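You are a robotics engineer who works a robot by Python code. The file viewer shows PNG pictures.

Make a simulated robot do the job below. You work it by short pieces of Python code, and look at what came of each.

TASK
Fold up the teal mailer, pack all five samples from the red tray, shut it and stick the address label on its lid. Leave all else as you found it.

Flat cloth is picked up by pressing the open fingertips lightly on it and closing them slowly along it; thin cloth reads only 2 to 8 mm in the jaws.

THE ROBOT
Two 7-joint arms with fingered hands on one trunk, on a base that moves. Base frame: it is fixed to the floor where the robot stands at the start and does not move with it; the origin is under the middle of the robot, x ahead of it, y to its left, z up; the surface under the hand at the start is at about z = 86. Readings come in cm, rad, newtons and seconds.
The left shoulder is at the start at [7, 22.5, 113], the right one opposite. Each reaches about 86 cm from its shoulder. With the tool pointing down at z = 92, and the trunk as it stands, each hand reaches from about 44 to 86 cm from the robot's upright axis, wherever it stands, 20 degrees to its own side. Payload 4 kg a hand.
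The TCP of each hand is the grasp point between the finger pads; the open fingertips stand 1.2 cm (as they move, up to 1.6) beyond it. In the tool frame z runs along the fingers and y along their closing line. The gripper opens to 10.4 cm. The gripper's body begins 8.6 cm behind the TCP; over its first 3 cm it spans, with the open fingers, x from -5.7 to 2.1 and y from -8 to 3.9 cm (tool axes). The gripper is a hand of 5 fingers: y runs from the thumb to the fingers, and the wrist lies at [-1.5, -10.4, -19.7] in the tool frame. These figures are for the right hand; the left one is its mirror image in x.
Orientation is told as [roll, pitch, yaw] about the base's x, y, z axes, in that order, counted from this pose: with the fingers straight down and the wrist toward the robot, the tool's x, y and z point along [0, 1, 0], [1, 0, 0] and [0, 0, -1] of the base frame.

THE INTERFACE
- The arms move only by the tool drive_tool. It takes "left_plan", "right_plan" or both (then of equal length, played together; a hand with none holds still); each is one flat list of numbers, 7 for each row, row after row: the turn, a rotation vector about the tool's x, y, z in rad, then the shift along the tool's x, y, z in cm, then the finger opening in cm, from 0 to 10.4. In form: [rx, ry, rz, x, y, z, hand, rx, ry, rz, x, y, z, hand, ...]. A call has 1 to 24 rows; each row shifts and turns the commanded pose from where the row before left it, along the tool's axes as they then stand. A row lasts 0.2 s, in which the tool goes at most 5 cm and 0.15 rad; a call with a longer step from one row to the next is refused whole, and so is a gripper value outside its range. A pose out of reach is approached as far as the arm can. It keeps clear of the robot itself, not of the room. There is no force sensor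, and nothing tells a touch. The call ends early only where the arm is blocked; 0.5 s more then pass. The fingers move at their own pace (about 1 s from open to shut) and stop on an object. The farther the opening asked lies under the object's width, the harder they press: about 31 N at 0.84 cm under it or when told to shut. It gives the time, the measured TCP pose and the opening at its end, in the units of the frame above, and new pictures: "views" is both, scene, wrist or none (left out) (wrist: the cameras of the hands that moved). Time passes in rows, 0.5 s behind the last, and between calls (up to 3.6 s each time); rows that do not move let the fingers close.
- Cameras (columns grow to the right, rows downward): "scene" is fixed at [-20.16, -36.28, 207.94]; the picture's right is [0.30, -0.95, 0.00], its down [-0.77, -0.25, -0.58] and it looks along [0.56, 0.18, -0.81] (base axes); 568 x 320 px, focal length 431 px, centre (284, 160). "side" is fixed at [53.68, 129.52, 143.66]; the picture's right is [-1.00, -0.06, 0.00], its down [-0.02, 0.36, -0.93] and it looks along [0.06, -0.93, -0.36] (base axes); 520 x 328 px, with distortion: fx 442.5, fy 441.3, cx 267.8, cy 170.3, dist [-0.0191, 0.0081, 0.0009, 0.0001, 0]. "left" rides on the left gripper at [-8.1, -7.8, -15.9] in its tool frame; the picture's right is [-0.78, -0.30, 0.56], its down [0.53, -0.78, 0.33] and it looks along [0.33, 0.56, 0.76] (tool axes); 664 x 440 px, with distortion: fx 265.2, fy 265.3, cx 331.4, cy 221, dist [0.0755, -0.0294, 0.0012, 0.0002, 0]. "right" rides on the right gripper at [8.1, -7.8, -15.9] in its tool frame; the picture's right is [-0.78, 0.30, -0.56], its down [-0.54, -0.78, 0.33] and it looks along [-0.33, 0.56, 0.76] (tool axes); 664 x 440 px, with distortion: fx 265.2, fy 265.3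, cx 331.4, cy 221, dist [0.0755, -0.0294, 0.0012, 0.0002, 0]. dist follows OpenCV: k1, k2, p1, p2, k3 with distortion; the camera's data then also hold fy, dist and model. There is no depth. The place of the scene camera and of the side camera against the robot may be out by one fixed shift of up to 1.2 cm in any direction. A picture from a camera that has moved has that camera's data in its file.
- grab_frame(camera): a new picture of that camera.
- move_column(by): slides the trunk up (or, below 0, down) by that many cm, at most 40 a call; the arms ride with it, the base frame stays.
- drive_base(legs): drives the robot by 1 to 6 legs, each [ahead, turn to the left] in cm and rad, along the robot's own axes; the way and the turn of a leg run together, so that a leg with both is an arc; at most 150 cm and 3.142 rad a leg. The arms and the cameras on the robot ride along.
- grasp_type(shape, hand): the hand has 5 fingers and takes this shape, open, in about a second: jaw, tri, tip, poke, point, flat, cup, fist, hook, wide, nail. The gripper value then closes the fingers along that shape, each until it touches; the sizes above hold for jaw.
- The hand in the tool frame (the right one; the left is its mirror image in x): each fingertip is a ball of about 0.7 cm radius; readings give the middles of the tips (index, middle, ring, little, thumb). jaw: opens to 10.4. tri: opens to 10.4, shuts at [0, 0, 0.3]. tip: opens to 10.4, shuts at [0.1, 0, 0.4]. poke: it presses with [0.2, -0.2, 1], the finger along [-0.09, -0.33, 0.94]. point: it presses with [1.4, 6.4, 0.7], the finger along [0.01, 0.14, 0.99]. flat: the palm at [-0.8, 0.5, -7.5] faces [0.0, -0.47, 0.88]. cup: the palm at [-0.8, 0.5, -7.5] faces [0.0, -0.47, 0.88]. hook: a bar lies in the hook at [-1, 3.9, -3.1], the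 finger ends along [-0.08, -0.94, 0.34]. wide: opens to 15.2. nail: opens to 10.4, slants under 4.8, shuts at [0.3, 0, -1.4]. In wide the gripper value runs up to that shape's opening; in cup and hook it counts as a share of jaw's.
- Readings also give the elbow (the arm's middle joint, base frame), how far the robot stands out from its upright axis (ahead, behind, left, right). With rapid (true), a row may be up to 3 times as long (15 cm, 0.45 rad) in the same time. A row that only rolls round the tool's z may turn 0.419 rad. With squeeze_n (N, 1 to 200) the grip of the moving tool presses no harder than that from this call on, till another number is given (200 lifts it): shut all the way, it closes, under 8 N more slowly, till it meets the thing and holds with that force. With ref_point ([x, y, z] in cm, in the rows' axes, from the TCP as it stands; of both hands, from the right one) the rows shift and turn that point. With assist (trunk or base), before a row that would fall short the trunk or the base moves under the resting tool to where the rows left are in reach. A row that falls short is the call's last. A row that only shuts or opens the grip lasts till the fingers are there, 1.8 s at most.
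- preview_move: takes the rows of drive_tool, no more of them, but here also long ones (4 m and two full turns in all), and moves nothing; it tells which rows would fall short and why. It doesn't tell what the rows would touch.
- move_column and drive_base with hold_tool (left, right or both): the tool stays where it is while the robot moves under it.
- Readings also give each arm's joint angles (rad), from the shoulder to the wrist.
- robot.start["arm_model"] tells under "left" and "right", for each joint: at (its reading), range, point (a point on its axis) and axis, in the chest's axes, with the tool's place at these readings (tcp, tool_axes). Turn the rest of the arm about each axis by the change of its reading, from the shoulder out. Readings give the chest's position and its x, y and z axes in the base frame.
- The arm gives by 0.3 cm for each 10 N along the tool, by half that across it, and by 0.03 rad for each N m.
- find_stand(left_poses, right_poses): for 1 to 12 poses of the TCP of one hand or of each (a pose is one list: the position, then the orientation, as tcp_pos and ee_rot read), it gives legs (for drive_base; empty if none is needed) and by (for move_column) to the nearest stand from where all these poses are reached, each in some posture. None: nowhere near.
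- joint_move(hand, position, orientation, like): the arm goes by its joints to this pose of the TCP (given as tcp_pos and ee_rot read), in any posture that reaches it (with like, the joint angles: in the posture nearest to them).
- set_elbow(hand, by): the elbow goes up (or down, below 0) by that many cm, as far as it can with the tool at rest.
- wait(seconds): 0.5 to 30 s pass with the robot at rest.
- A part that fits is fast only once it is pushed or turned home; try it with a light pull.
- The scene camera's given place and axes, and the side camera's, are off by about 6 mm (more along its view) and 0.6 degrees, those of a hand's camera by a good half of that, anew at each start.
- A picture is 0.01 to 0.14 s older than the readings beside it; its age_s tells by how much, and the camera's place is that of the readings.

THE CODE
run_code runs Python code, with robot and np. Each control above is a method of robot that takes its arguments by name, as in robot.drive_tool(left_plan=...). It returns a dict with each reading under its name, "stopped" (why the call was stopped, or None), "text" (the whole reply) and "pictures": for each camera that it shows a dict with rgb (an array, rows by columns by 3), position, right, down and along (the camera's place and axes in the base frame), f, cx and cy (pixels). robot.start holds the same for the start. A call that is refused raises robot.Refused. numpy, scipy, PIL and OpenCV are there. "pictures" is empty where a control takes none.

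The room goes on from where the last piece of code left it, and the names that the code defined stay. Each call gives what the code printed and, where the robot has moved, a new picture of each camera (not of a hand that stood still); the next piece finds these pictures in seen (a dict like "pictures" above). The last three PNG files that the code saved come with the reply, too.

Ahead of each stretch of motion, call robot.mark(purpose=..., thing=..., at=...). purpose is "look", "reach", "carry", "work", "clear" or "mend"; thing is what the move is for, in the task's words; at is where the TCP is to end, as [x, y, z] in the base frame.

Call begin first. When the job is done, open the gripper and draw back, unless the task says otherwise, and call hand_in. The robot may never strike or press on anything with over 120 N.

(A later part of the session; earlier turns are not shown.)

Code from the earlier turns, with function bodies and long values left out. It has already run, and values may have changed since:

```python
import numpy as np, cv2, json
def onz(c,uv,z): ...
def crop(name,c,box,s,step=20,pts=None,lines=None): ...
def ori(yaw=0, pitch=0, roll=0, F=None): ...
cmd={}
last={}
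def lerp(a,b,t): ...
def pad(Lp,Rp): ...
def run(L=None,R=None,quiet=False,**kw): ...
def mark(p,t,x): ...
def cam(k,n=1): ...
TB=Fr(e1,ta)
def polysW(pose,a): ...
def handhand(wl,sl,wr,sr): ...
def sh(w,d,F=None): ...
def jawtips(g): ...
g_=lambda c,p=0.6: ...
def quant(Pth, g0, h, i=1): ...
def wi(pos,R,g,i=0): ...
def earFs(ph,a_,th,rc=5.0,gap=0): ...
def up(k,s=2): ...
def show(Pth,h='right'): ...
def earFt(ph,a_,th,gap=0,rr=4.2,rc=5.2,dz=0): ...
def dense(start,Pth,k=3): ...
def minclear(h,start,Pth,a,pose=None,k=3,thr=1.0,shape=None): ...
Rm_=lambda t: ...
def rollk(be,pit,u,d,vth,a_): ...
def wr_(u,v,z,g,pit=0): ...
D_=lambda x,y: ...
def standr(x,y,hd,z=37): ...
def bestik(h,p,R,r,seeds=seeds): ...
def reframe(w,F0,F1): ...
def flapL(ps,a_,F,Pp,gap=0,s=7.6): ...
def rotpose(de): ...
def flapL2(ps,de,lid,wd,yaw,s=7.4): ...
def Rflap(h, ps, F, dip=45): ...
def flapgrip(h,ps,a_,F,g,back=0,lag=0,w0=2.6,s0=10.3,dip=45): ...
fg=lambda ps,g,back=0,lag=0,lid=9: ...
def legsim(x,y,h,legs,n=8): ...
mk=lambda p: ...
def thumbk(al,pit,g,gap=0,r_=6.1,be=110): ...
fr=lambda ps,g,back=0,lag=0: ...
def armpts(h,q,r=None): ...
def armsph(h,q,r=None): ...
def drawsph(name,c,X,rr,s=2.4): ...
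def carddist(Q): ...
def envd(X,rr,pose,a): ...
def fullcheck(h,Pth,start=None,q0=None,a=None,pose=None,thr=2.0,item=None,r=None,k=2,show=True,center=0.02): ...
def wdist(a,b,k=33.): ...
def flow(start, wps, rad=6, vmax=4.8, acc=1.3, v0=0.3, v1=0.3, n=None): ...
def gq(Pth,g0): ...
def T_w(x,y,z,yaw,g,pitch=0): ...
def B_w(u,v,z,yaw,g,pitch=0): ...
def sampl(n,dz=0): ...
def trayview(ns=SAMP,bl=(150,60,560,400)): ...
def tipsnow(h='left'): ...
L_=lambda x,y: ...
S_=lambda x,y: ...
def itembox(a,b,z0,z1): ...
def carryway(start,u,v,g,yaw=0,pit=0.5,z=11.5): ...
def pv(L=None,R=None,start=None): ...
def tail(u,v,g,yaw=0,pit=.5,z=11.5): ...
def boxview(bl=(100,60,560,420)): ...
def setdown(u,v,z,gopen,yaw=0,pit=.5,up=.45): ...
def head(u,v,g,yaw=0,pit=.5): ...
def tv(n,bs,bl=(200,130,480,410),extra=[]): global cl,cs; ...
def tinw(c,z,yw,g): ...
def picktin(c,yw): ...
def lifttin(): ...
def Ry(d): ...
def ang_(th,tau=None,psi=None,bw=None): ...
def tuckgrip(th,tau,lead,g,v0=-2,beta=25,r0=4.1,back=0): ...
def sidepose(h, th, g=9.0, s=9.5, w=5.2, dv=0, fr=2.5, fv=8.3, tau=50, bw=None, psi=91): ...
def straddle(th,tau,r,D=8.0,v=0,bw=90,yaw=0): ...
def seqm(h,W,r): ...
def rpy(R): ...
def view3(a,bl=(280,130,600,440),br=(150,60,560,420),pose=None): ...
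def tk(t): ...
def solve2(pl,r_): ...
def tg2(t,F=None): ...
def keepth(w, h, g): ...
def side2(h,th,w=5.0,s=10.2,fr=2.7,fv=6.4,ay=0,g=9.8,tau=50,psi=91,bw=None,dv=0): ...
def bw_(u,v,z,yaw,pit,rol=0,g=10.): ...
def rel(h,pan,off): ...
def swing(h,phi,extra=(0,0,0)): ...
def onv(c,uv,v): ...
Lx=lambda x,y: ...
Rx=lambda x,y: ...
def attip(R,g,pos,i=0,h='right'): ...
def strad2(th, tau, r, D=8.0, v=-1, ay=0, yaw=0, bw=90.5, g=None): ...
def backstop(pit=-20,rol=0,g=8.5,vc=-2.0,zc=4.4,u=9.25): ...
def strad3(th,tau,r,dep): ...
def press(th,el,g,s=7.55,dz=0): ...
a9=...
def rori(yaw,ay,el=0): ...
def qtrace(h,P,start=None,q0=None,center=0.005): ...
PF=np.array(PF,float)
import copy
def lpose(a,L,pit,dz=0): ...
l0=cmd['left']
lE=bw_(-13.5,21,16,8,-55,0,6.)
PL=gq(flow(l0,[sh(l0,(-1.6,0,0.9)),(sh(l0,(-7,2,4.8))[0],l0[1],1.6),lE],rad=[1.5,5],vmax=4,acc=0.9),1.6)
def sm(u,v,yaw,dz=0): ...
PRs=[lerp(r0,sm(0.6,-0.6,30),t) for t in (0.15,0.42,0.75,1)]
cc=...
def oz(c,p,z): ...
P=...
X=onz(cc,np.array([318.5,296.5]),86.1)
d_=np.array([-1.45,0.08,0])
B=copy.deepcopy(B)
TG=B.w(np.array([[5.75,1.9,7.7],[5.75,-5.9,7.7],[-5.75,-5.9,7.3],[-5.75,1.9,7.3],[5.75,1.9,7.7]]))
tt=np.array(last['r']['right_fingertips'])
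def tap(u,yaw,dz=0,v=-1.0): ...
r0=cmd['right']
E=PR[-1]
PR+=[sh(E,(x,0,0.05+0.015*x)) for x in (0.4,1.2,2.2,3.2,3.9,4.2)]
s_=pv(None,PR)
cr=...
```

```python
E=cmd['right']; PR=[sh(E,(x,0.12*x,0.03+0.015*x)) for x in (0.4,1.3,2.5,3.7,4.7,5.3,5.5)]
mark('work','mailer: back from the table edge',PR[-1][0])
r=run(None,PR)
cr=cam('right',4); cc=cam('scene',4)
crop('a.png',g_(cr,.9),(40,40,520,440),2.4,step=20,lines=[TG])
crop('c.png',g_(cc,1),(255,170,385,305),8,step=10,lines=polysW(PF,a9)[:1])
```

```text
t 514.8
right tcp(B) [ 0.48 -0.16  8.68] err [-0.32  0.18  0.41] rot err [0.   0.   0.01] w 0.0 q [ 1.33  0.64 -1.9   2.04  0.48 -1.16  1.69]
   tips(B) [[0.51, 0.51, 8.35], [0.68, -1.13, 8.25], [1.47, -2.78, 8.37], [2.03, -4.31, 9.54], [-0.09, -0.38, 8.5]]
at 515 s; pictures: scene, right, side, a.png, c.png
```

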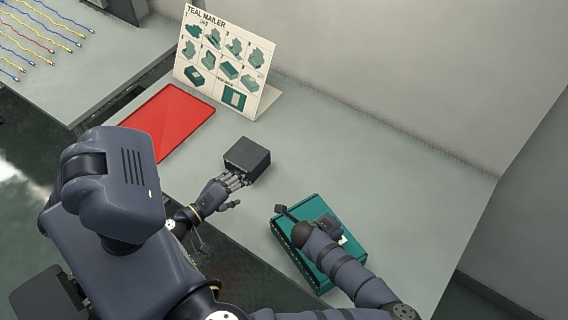

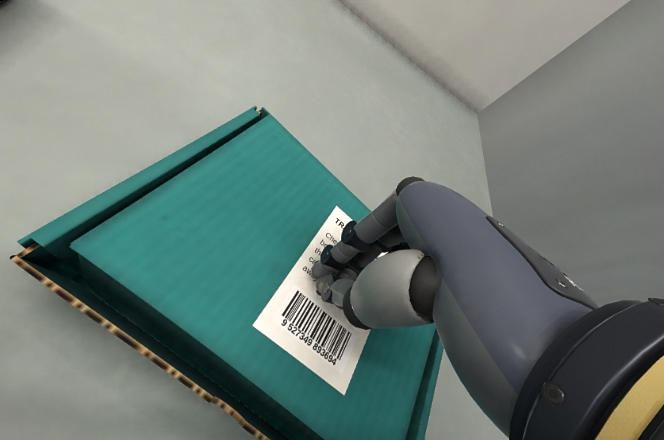

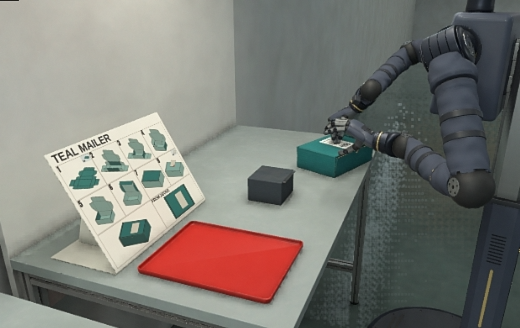

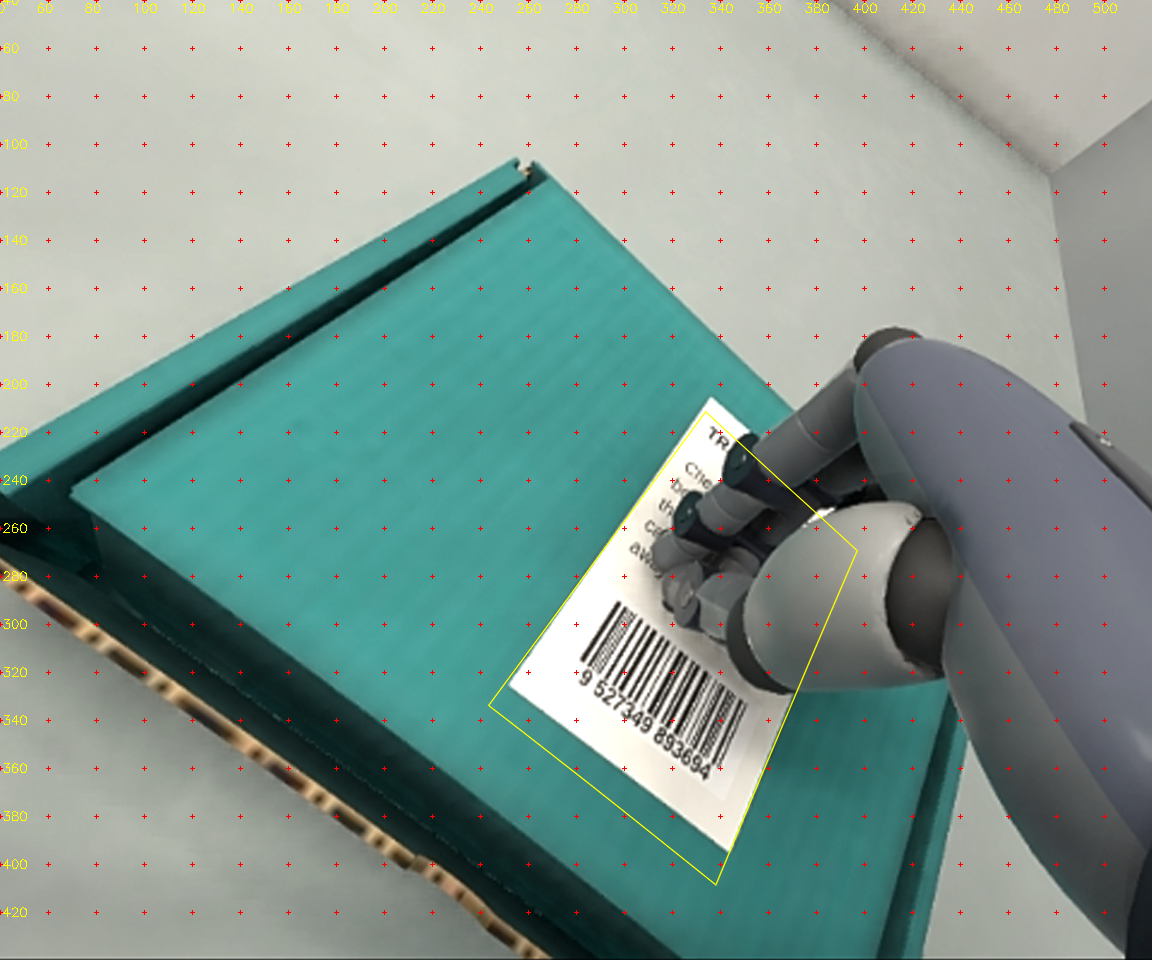

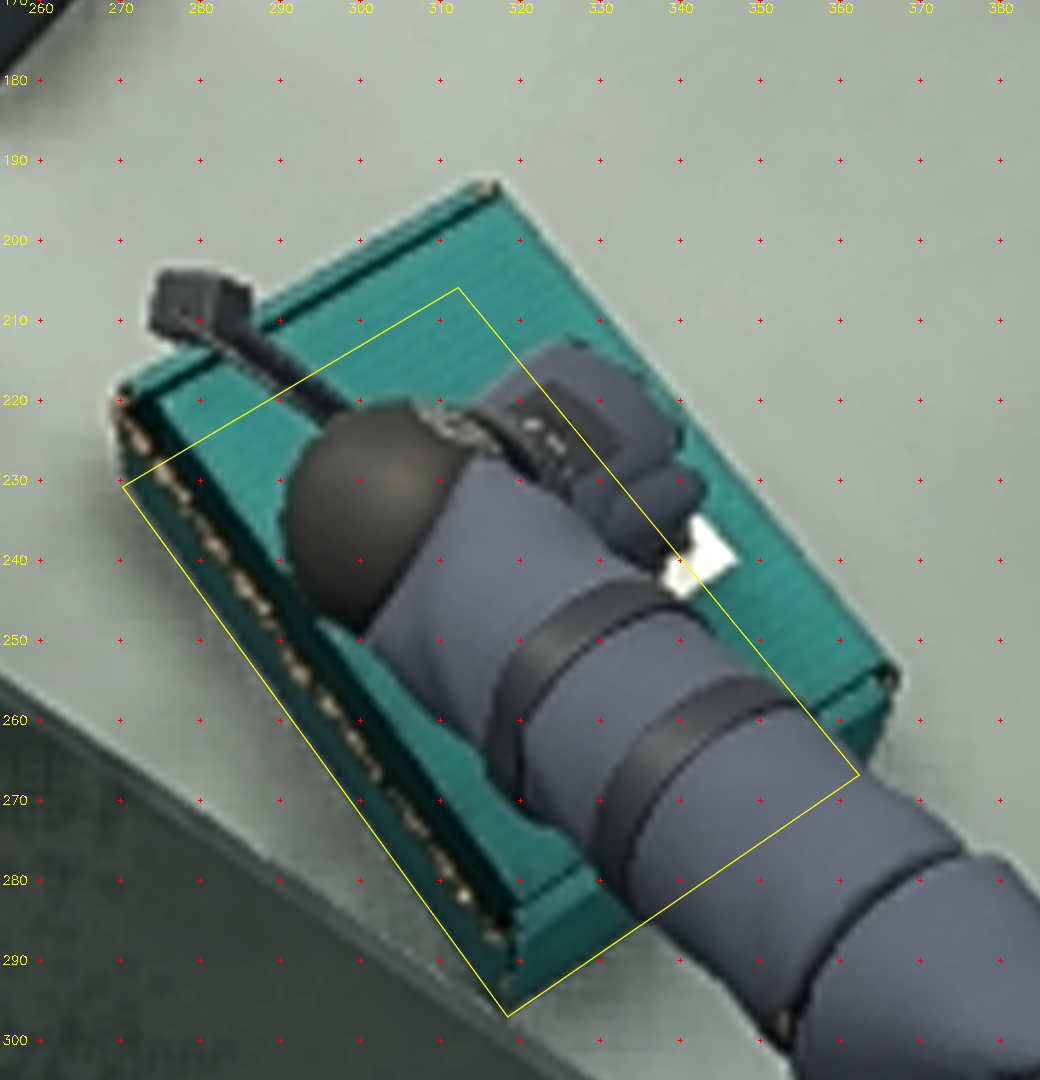

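```python
E=cmd['right']; PR=flow(E,[sh(E,(0,-0.3,4.0))],vmax=2.5,acc=0.9,v1=0.6)
mark('clear','address label',PR[-1][0])
r=run(None,PR)
cr=cam('right',4); cc=cam('scene',4); cl=cam('left',4); cs=cam('side',6)
crop('a.png',g_(cr,.9),(20,60,500,440),2.5,step=20,lines=[TG])
crop('b.png',g_(cl,.7),(470,140,664,420),4,step=20)
crop('c.png',g_(cs,.8),(290,115,385,185),12,step=10)
```

```text
t 516.0
right tcp(B) [ 0.78 -0.74 12.44] err [-0.02 -0.1   0.17] rot err [-0. -0.  0.] w 0.0 q [ 1.4   0.68 -1.87  2.1   0.56 -1.2   1.66]
   tips(B) [[0.9, -0.01, 12.13], [1.19, -1.77, 12.0], [1.76, -3.37, 12.14], [2.3, -4.89, 13.31], [0.33, -0.87, 12.2]]
at 516 s; pictures: scene, right, side, a.png, b.png, c.png
```

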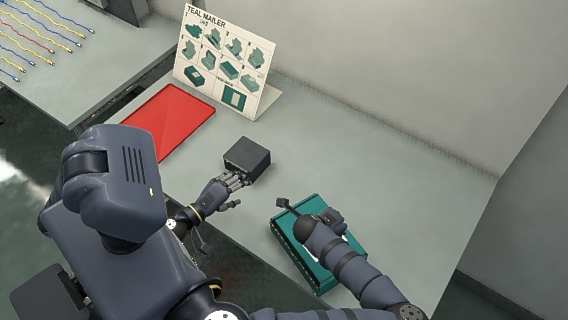

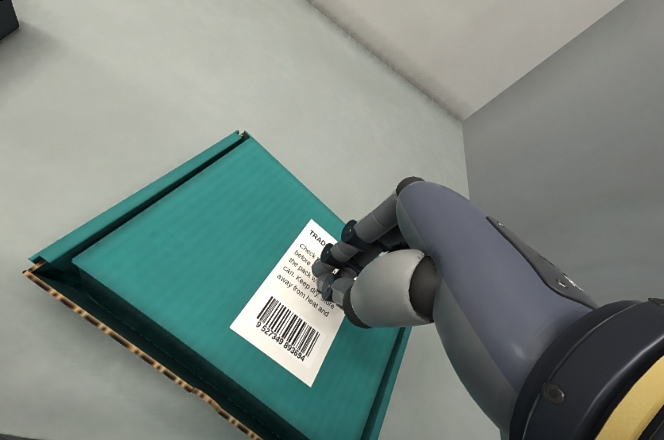

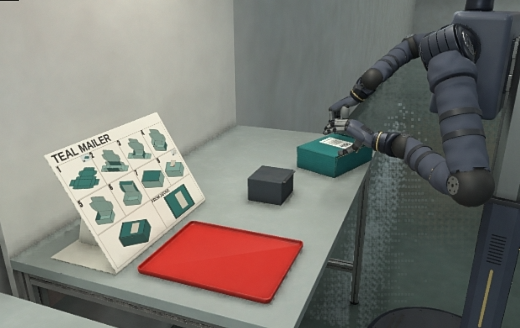

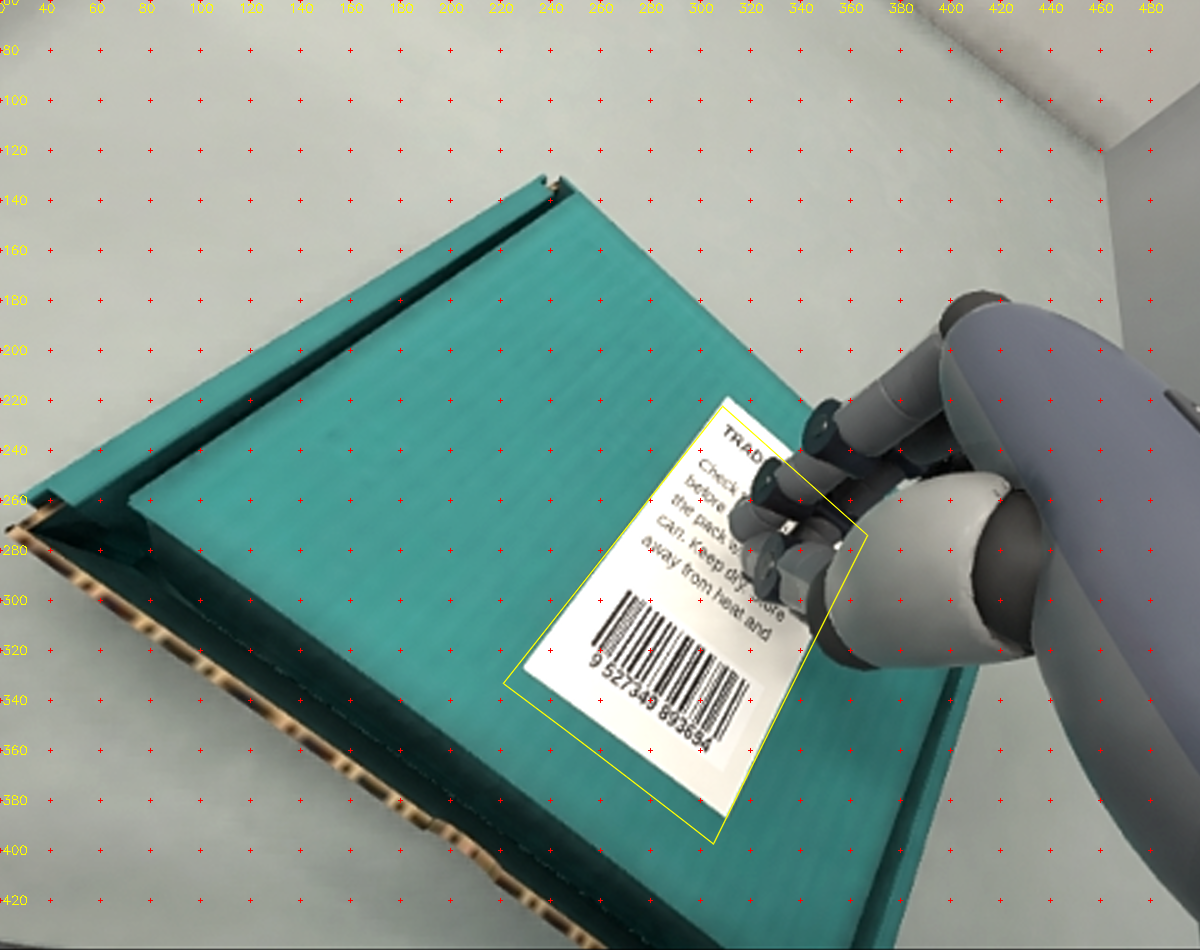

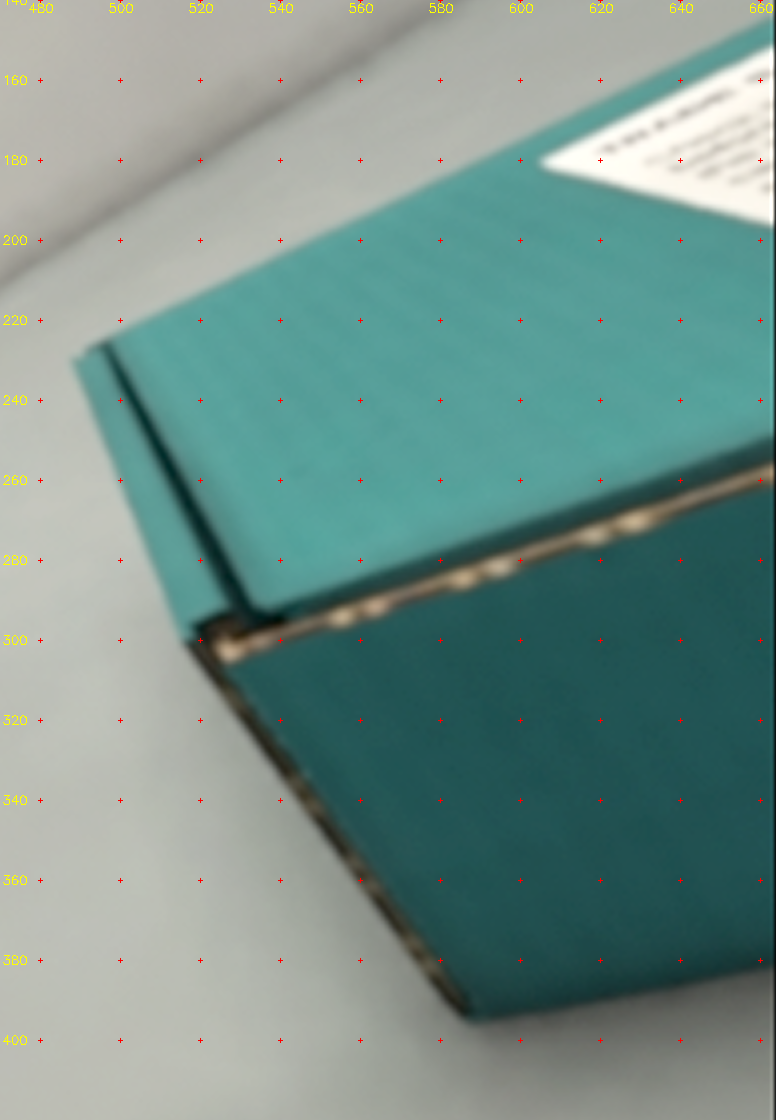

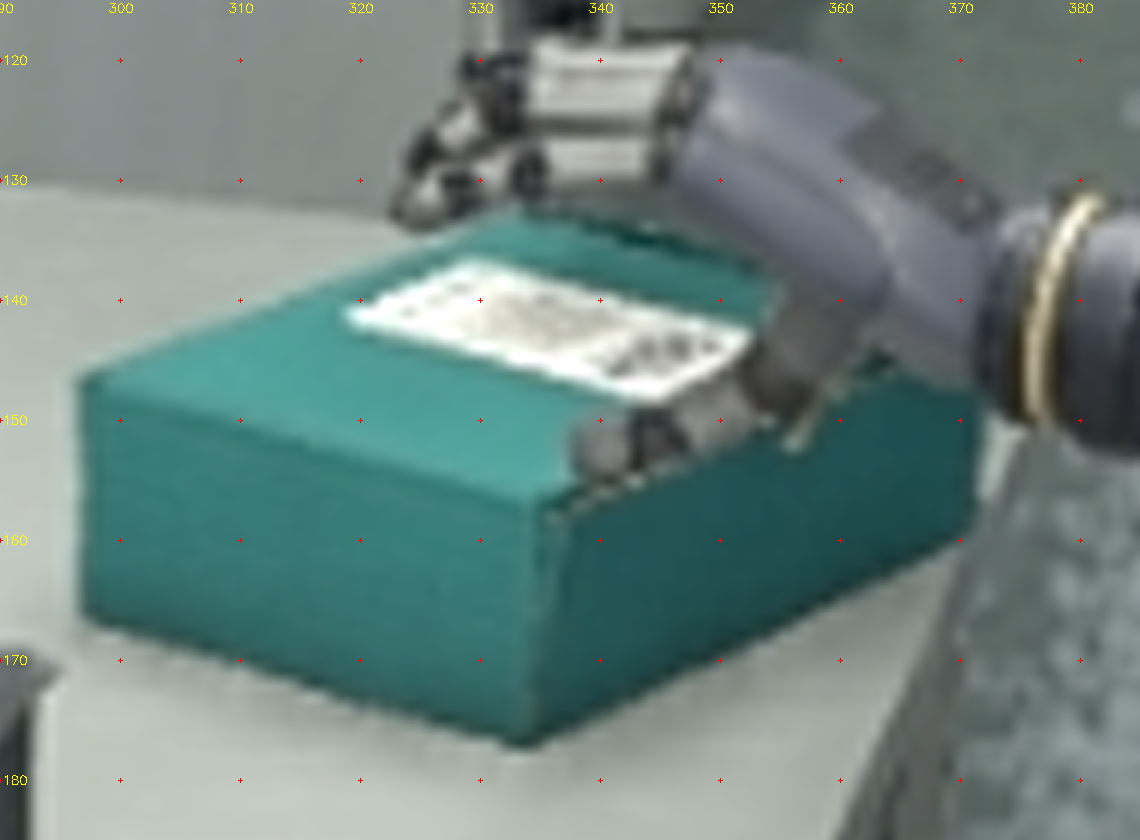

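```python
for k,(p,z) in {'side BL':((237,130.5),7.65),'side FL':((27,260),7.65),'fw L':((22,272),7.6),'lid FL':((71,261),7.15),'lid BL':((250,137),7.65),'lab FL':((229,326.5),7.25),'lab FR':((310.5,386),7.25),'lab BL':((311,218.5),7.6)}.items(): print(k,oz(cr,p,z).round(2))
a10=ang_(-2,87,87,85)
Rr=rori(0,0,-18); Jr=jawtips(10); c=(Jr[:3].mean(0)); 
def rstop(u,z,g=10.): return (B.w([u,0,z])-Rr@np.array([c[0],Jr[1][1],Jr[1][2]]),Rr,g)
wRS=rstop(11.8,6.2); print(B.l(wRS[0]+Jr@Rr.T).round(2).tolist())
r0=cmd['right']; PR=gq(flow(r0,[rstop(12.6,11.5),wRS],rad=4,vmax=3.5,acc=0.9,v1=0.2),0.)
Rl_=ori(0,-55,0,B); Jl=jawtips(0)*[-1,1,1]
def lpush(u,z=5.7,g=0.): return (B.w([u,0.0,z])-Rl_@np.array([1.0,0.4,0.4]),Rl_,g)
l0=cmd['left']; la=lpush(-14.5,6.2); lb=lpush(-6.05)
PL=gq(flow(l0,[(B.w([-16,7,9]),Rl_,1.),la,lpush(-10.2)],rad=[5,3],vmax=4.2,acc=0.9,v1=0.8),6.)
PL2=[lpush(u) for u in (-9.4,-8.6,-7.8,-7.1,-6.6,-6.25,-6.1)]
print(B.l(PL2[-1][0]+Jl@Rl_.T).round(2).tolist())
q=fullcheck('right',PR,a=a10,thr=1.5); q=fullcheck('left',PL,a=a10,thr=2.5,center=0.002); print(pv(PL+PL2,PR),[round(w[2],1) for w in PL],[round(w[2],1) for w in PR])
print([handhand(a,'jaw',b,'jaw') for a,b in zip(*pad(PL+PL2,PR))][::3])
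```

```text
side BL [ 8.18 12.54  7.65]
side FL [-8.38 12.8   7.65]
fw L [-8.92 12.44  7.6 ]
lid FL [-7.24 11.59  7.15]
lid BL [ 8.67 11.41  7.65]
lab FL [-5.14  1.75  7.25]
lab FR [-4.96 -5.91  7.25]
lab BL [6.32 1.96 7.6 ]
[[11.81, 1.67, 6.23], [11.8, -0.03, 6.2], [11.99, -1.65, 6.56], [12.38, -3.18, 8.32], [0.91, 1.07, 9.87]]
[[-5.94, -1.6, 5.98], [-5.92, 0.1, 5.96], [-6.2, 1.72, 6.25], [-7.08, 3.25, 7.08], [-6.88, -1.0, 4.82]]
right rows 8 ikerr 0.00 margin (np.float64(0.43), -0.5) maxdq/row 0.15 q [ 1.22  0.47 -1.57  1.59  0.93 -1.33  1.34] elbow [ -6. -43.  36.] {}
left rows 11 ikerr 0.00 margin (np.float64(0.21), -0.5) maxdq/row 0.11 q [-0.13  0.15 -1.18  1.66 -1.72 -1.07  1.7 ] elbow [-23.  24.  13.] {'fw': (0.5, 'mid', 10.0), 'lid': (2.2, 'mid', 10.0), 'tuck': (2.0, 'mid', 10.0)}
OK [6.0, np.float64(5.3), np.float64(4.7), np.float64(3.7), np.float64(2.6), np.float64(1.5), np.float64(0.7), np.float64(0.7), np.float64(0.7), np.float64(0.0), np.float64(0.0)] [np.float64(0.6), np.float64(1.9), np.float64(3.8), np.float64(6.4), np.float64(9.0), np.float64(9.0), np.float64(10.0), np.float64(10.0)]
['idx/cam 13.7', 'idxP/cam 16.5', 'idx/th 14.6', 'mid/th 11.2', 'mid/th 8.5', 'mid/th 6.6']
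at 516 s; pictures: scene, side
```

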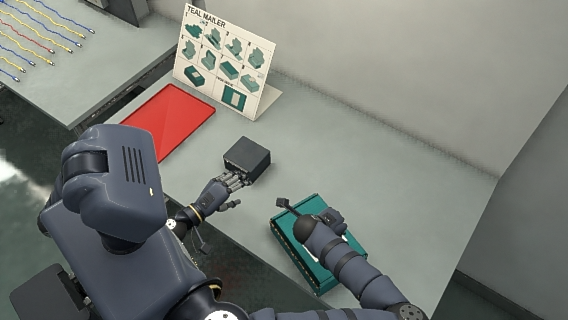

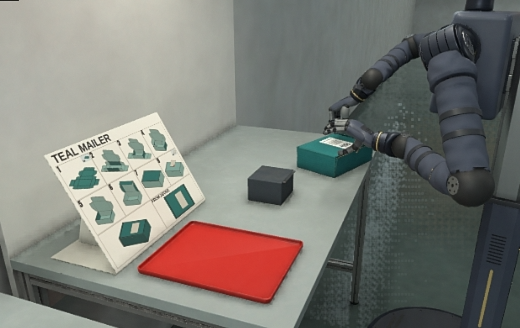

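```python
PR=[(p,R,10.) for p,R,g in flow(r0,[rstop(12.6,12.0),wRS],rad=4,vmax=3.5,acc=0.9,v1=0.2,n=11)]
PL=gq(flow(l0,[(B.w([-16,7,9]),Rl_,0.),lpush(-14.5,5.8),lpush(-10.4,5.3)],rad=[5,3],vmax=4.2,acc=0.9,v1=0.8),6.)
PL2=[lpush(u,5.3) for u in (-9.6,-8.8,-8.0,-7.3,-6.75,-6.4,-6.2)]
mark('mend','mailer: square its walls and move it in from the edge',PL2[-1][0])
r=run(PL+PL2,PR)
cr=cam('right',4); cc=cam('scene',4); cl=cam('left',4); cs=cam('side',6)
crop('a.png',g_(cr,.9),(0,100,520,440),2.3,step=20)
crop('b.png',g_(cl,.7),(180,100,664,440),2.4,step=20)
crop('c.png',g_(cc,1),(255,170,385,305),8,step=10,lines=polysW(PF,a9)[:1])
```

```text
t 520.1
left tcp(B) [-6.94 -0.97  5.25] err [-0.18  0.03  0.05] rot err [ 0.01 -0.   -0.  ] w 0.0 q [-0.2   0.04 -0.96  1.61 -1.86 -0.84  1.74]
   tips(B) [[-6.41, -1.62, 5.36], [-6.46, 0.15, 5.35], [-6.69, 1.81, 5.45], [-7.63, 3.26, 6.36], [-6.96, -0.86, 4.96]]
right tcp(B) [6.59 1.22 8.48] err [0.11 0.15 0.13] rot err [ 0.   -0.01  0.  ] w 9.73 q [ 1.4   0.45 -1.8   1.59  1.05 -1.2   1.44]
   tips(B) [[12.01, 1.83, 6.45], [11.77, 0.08, 6.3], [11.94, -1.51, 6.63], [12.4, -3.03, 8.51], [1.05, 1.17, 10.07]]
at 520 s; pictures: scene, right, left, side, a.png, b.png, c.png
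```

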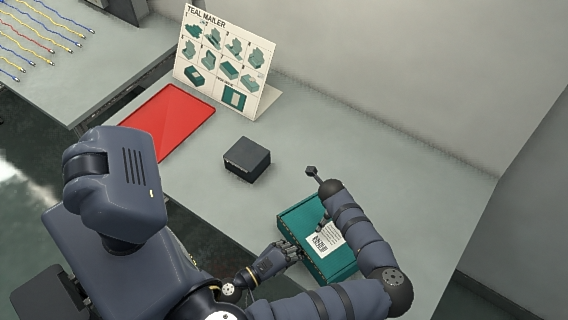

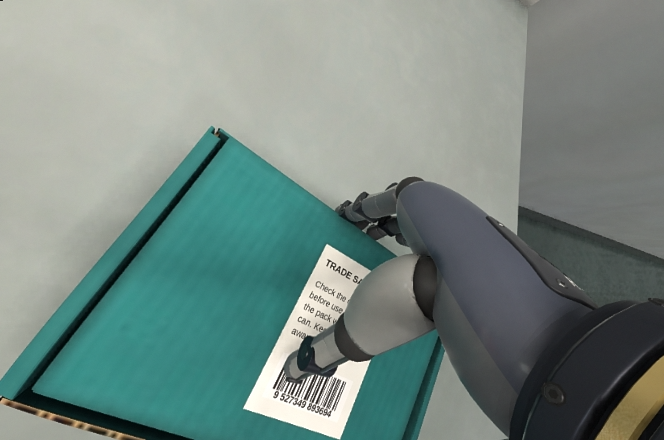

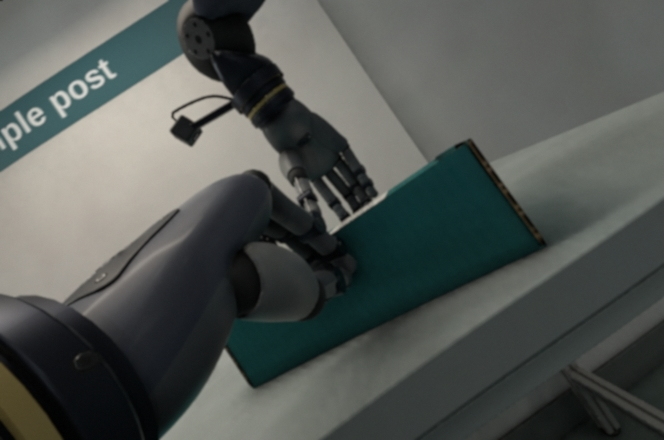

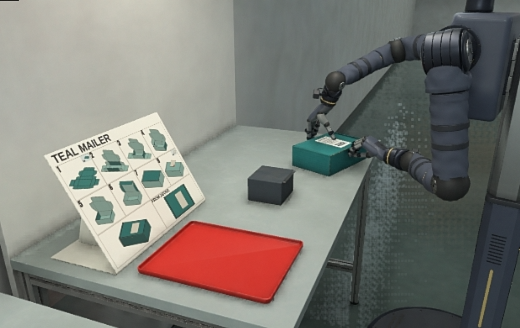

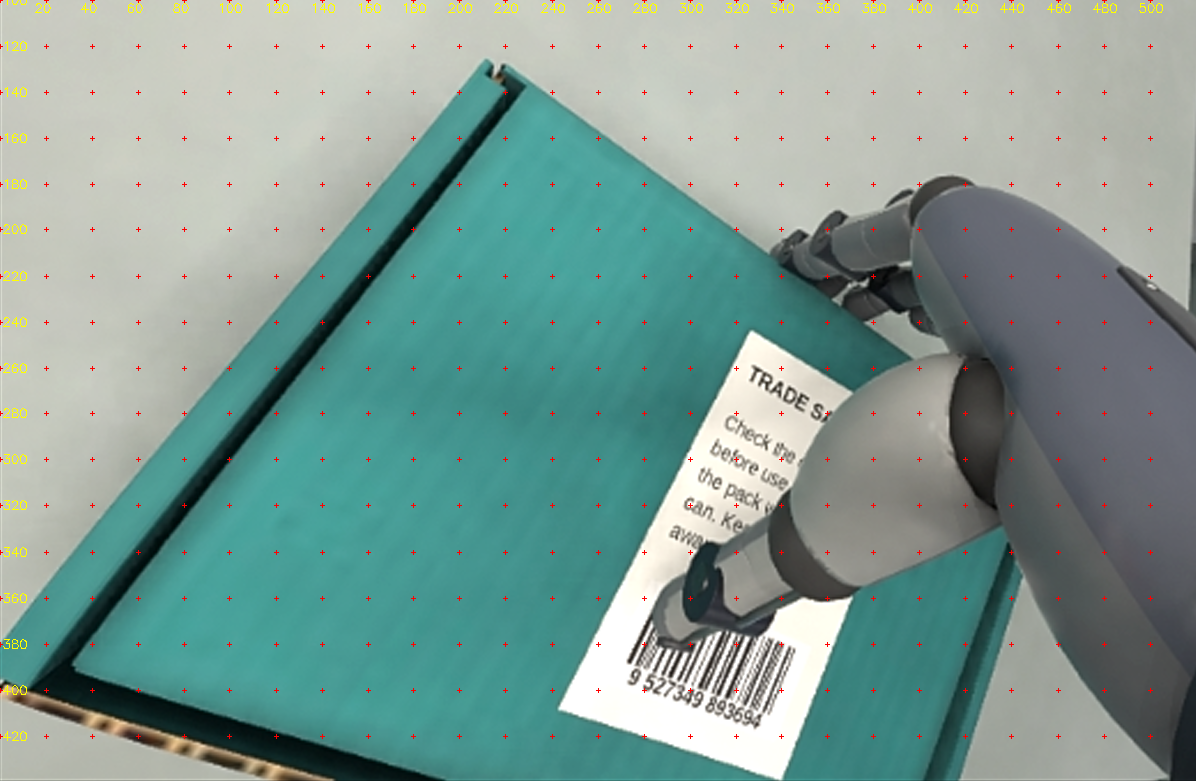

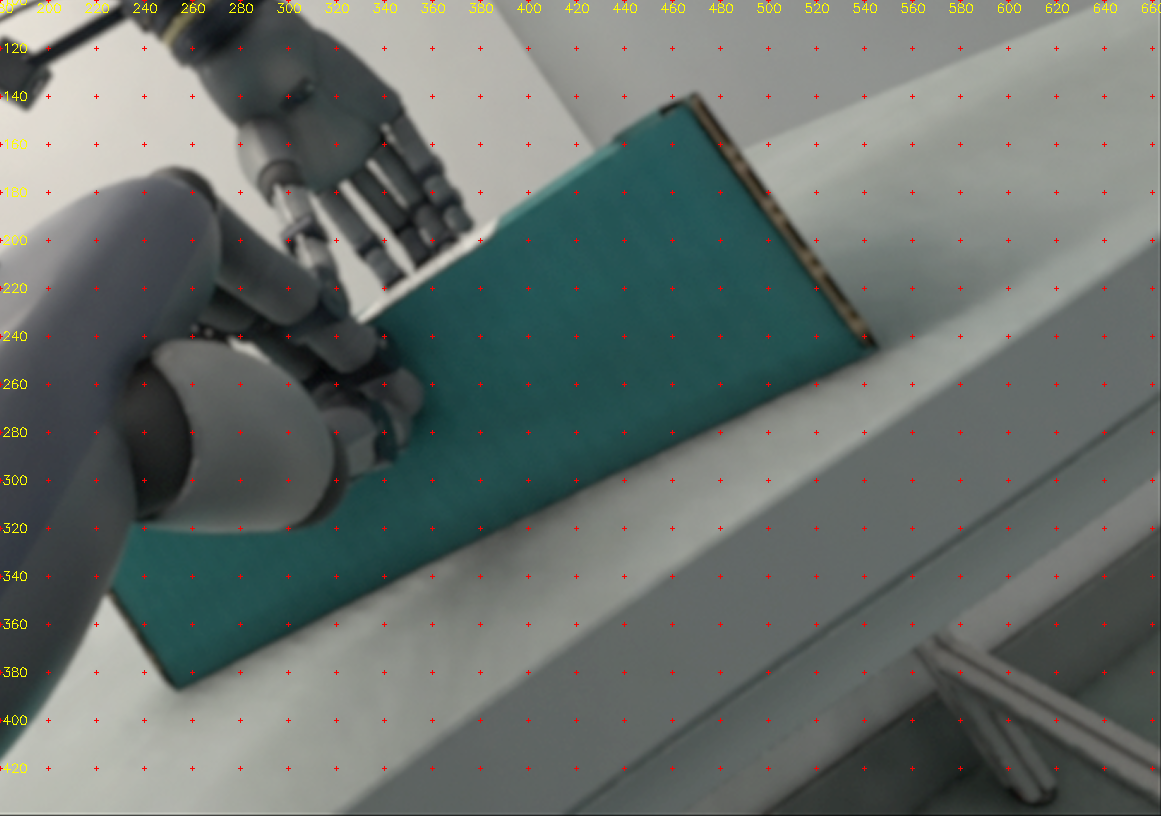

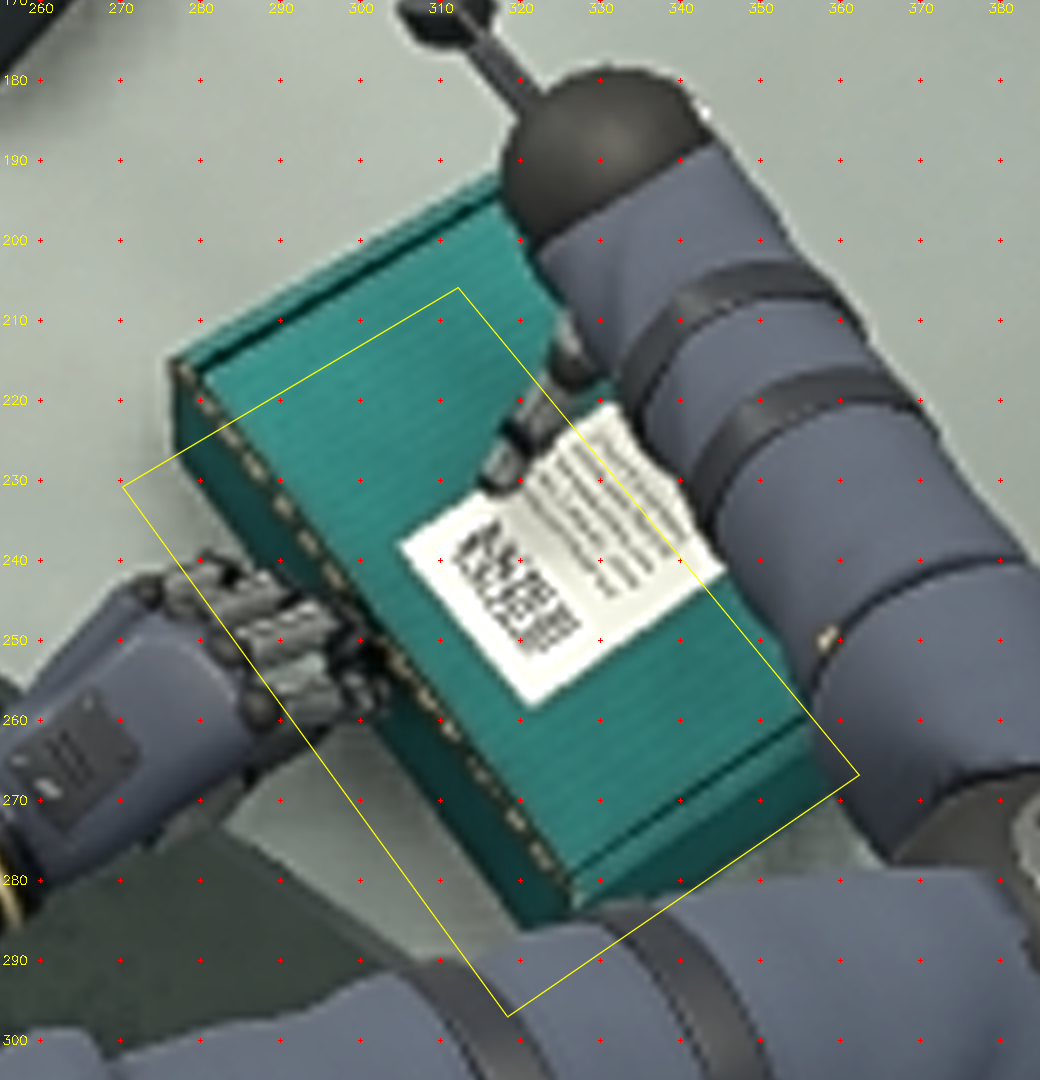

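```python
def show(P):
    for k,(p,z) in P.items(): print(k,oz(cr,p,z).round(2))
show({'side BL':((211.5,126),7.65),'bw L':((219,127.5),7.65),'fw in':((20,400),7.55),'fw in2':((140,436),7.55),'lid FL':((32,389),7.15),'lid F2':((190,438),7.15),'lid BL':((229.5,136),7.65)})
r0=cmd['right']; l0=cmd['left']
PR=[sh(r0,(-x,0,0)) for x in (0.15,0.35,0.45)]; PL=[sh(l0,(x,0,0)) for x in (0.1,0.25,0.35)]
r=run(PL,PR)
cr=cam('right',4); crop('a.png',g_(cr,.9),(0,100,520,440),2.3,step=20); crop('b.png',g_(cr,.8),(190,110,260,170),12,step=10)
```

```text
side BL [10.6  12.75  7.65]
bw L [10.82 12.38  7.65]
fw in [-5.75 11.78  7.55]
fw in2 [-5.83  6.21  7.55]
lid FL [-5.39 11.69  7.15]
lid F2 [-5.54  3.65  7.15]
lid BL [10.76 11.61  7.65]
t 521.2
left tcp(B) [-6.52 -1.01  5.1 ] err [-0.11 -0.01 -0.1 ] rot err [ 0.01 -0.   -0.  ] w 0.0 q [-0.19  0.03 -0.96  1.6  -1.86 -0.84  1.74]
   tips(B) [[-6.01, -1.71, 5.11], [-6.04, 0.11, 5.2], [-6.26, 1.77, 5.29], [-7.2, 3.23, 6.21], [-6.54, -0.9, 4.81]]
right tcp(B) [6.33 1.08 8.47] err [0.3  0.01 0.12] rot err [-0.   -0.01 -0.  ] w 9.77 q [ 1.4   0.46 -1.8   1.61  1.04 -1.21  1.45]
   tips(B) [[11.84, 1.69, 6.38], [11.79, 0.06, 6.39], [11.83, -1.69, 6.67], [12.13, -3.17, 8.53], [0.78, 1.04, 10.03]]
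at 521 s; pictures: scene, side, a.png, b.png
```

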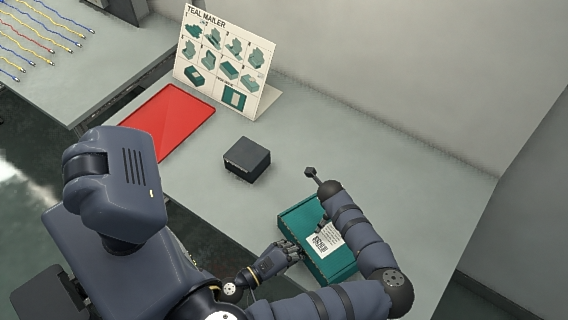

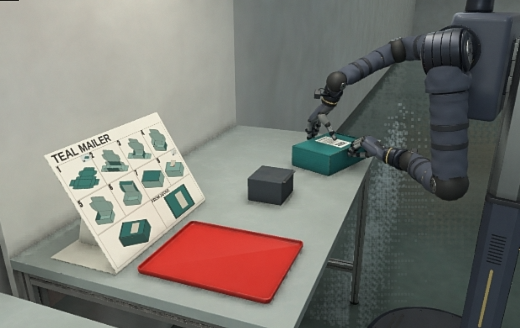

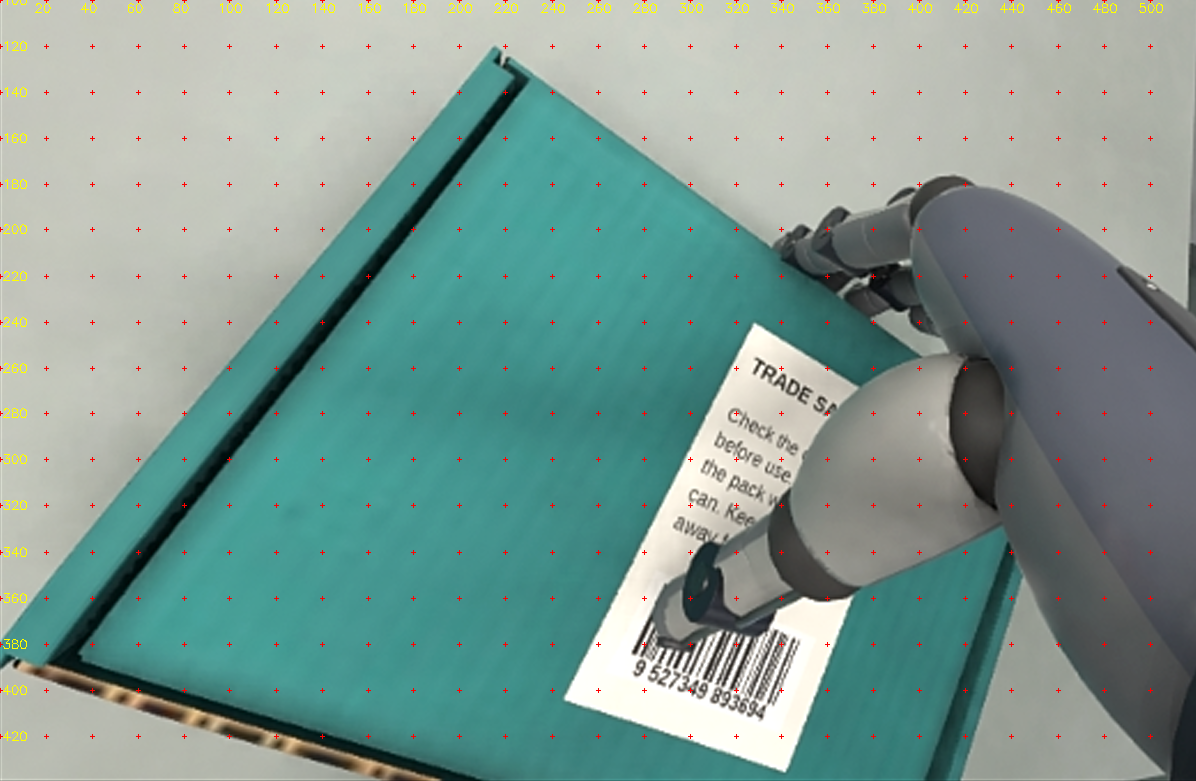

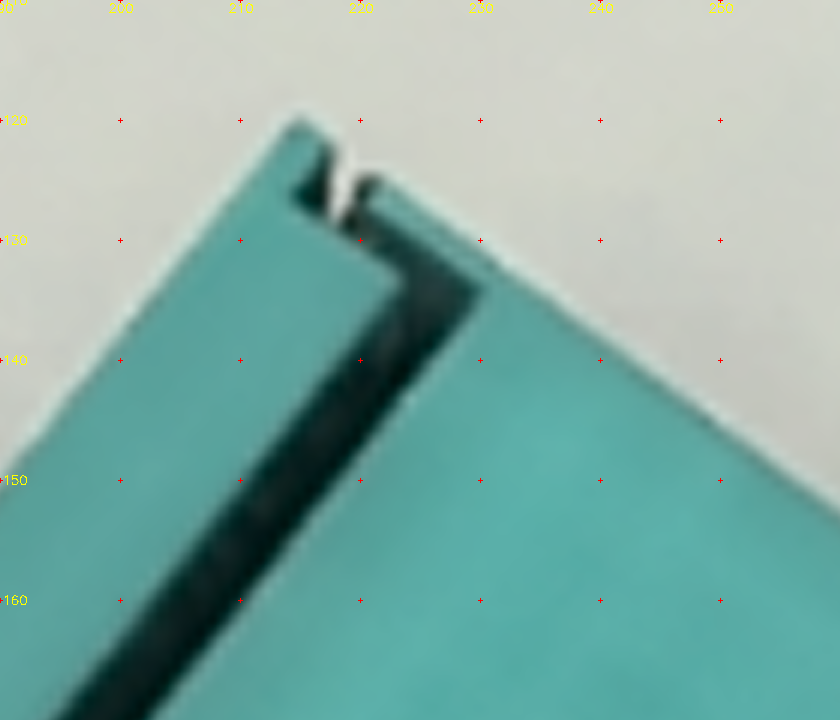

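```python
r0=cmd['right']; l0=cmd['left']
rE=(B.w([1,-21,22]),rori(25,10,-5),10.)
PR=flow(r0,[sh(r0,(1.3,0,0.8)),sh(r0,(1.5,-2,7)),rE],rad=[1,5],vmax=4.2,acc=0.8,v0=0.2)
lE=bw_(-15,19,13,5,-55,0,8.)
PL=gq(flow(l0,[sh(l0,(-6,0.5,0.5)),lE],rad=4,vmax=4.2,acc=0.8,v0=0.2),0.)
PL=[(p,R,0. if i<3 else g) for i,(p,R,g) in enumerate(PL)]
PF[:2]+=(B.R@np.array([2.6,0,0]))[:2]
a11=ang_(-2,87,87,90); q=fullcheck('right',PR,a=a11,thr=1.5); q=fullcheck('left',PL,a=a11,thr=3,center=0.002); s_=pv(PL,PR); print(s_)
if s_=='OK':
    mark('clear','mailer',rE[0])
    r=run(PL,PR,squeeze_n=200)
    cr=cam('right',6); cc=cam('scene',6); cl=cam('left',4); cs=cam('side',6)
    crop('a.png',g_(cr,.9),(40,60,440,400),3,step=20)
    crop('b.png',g_(cs,.8),(280,110,385,190),11,step=0)
    crop('c.png',g_(cc,1),(255,170,385,305),8,step=0)
```

```text
right rows 12 ikerr 0.00 margin (np.float64(0.39), 11.0) maxdq/row 0.16 q [ 0.97  1.39 -1.04  2.12  1.35 -1.    0.5 ] elbow [-31. -56.  42.] {'bw': (0.0, 'mid', -0.5), 'lid': (0.3, 'idx', -0.5)}
left rows 11 ikerr 0.00 margin (np.float64(0.27), 10.0) maxdq/row 0.12 q [-0.31  0.74 -1.    2.25 -1.57 -1.11  1.7 ] elbow [-22.  42.  21.] {'fw': (-0.8, 'mid', -0.5), 'lid': (0.2, 'mid', -0.5), 'tuck': (-0.1, 'mid', -0.5)}
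OK
t 524.1
left tcp(B) [-15.08  19.16  13.07] err [-0.08  0.16  0.07] rot err [-0. -0. -0.] w 7.95 q [-0.55  0.58 -0.72  2.24 -1.7  -0.84  1.74]
   tips(B) [[-12.06, 18.85, 16.64], [-12.14, 20.5, 16.68], [-12.53, 22.14, 16.85], [-13.86, 23.52, 17.8], [-17.53, 18.98, 8.93]]
right tcp(B) [  1.03 -21.01  22.18] err [ 0.03 -0.01  0.18] rot err [-0.01  0.    0.  ] w 9.71 q [ 1.55  1.42 -1.68  2.13  1.38 -0.9   0.53]
   tips(B) [[5.4, -18.18, 21.35], [6.46, -19.56, 21.12], [7.33, -21.17, 21.03], [7.99, -22.72, 22.72], [-4.18, -23.44, 22.52]]
at 524 s; pictures: scene, right, left, side, a.png, b.png, c.png
```

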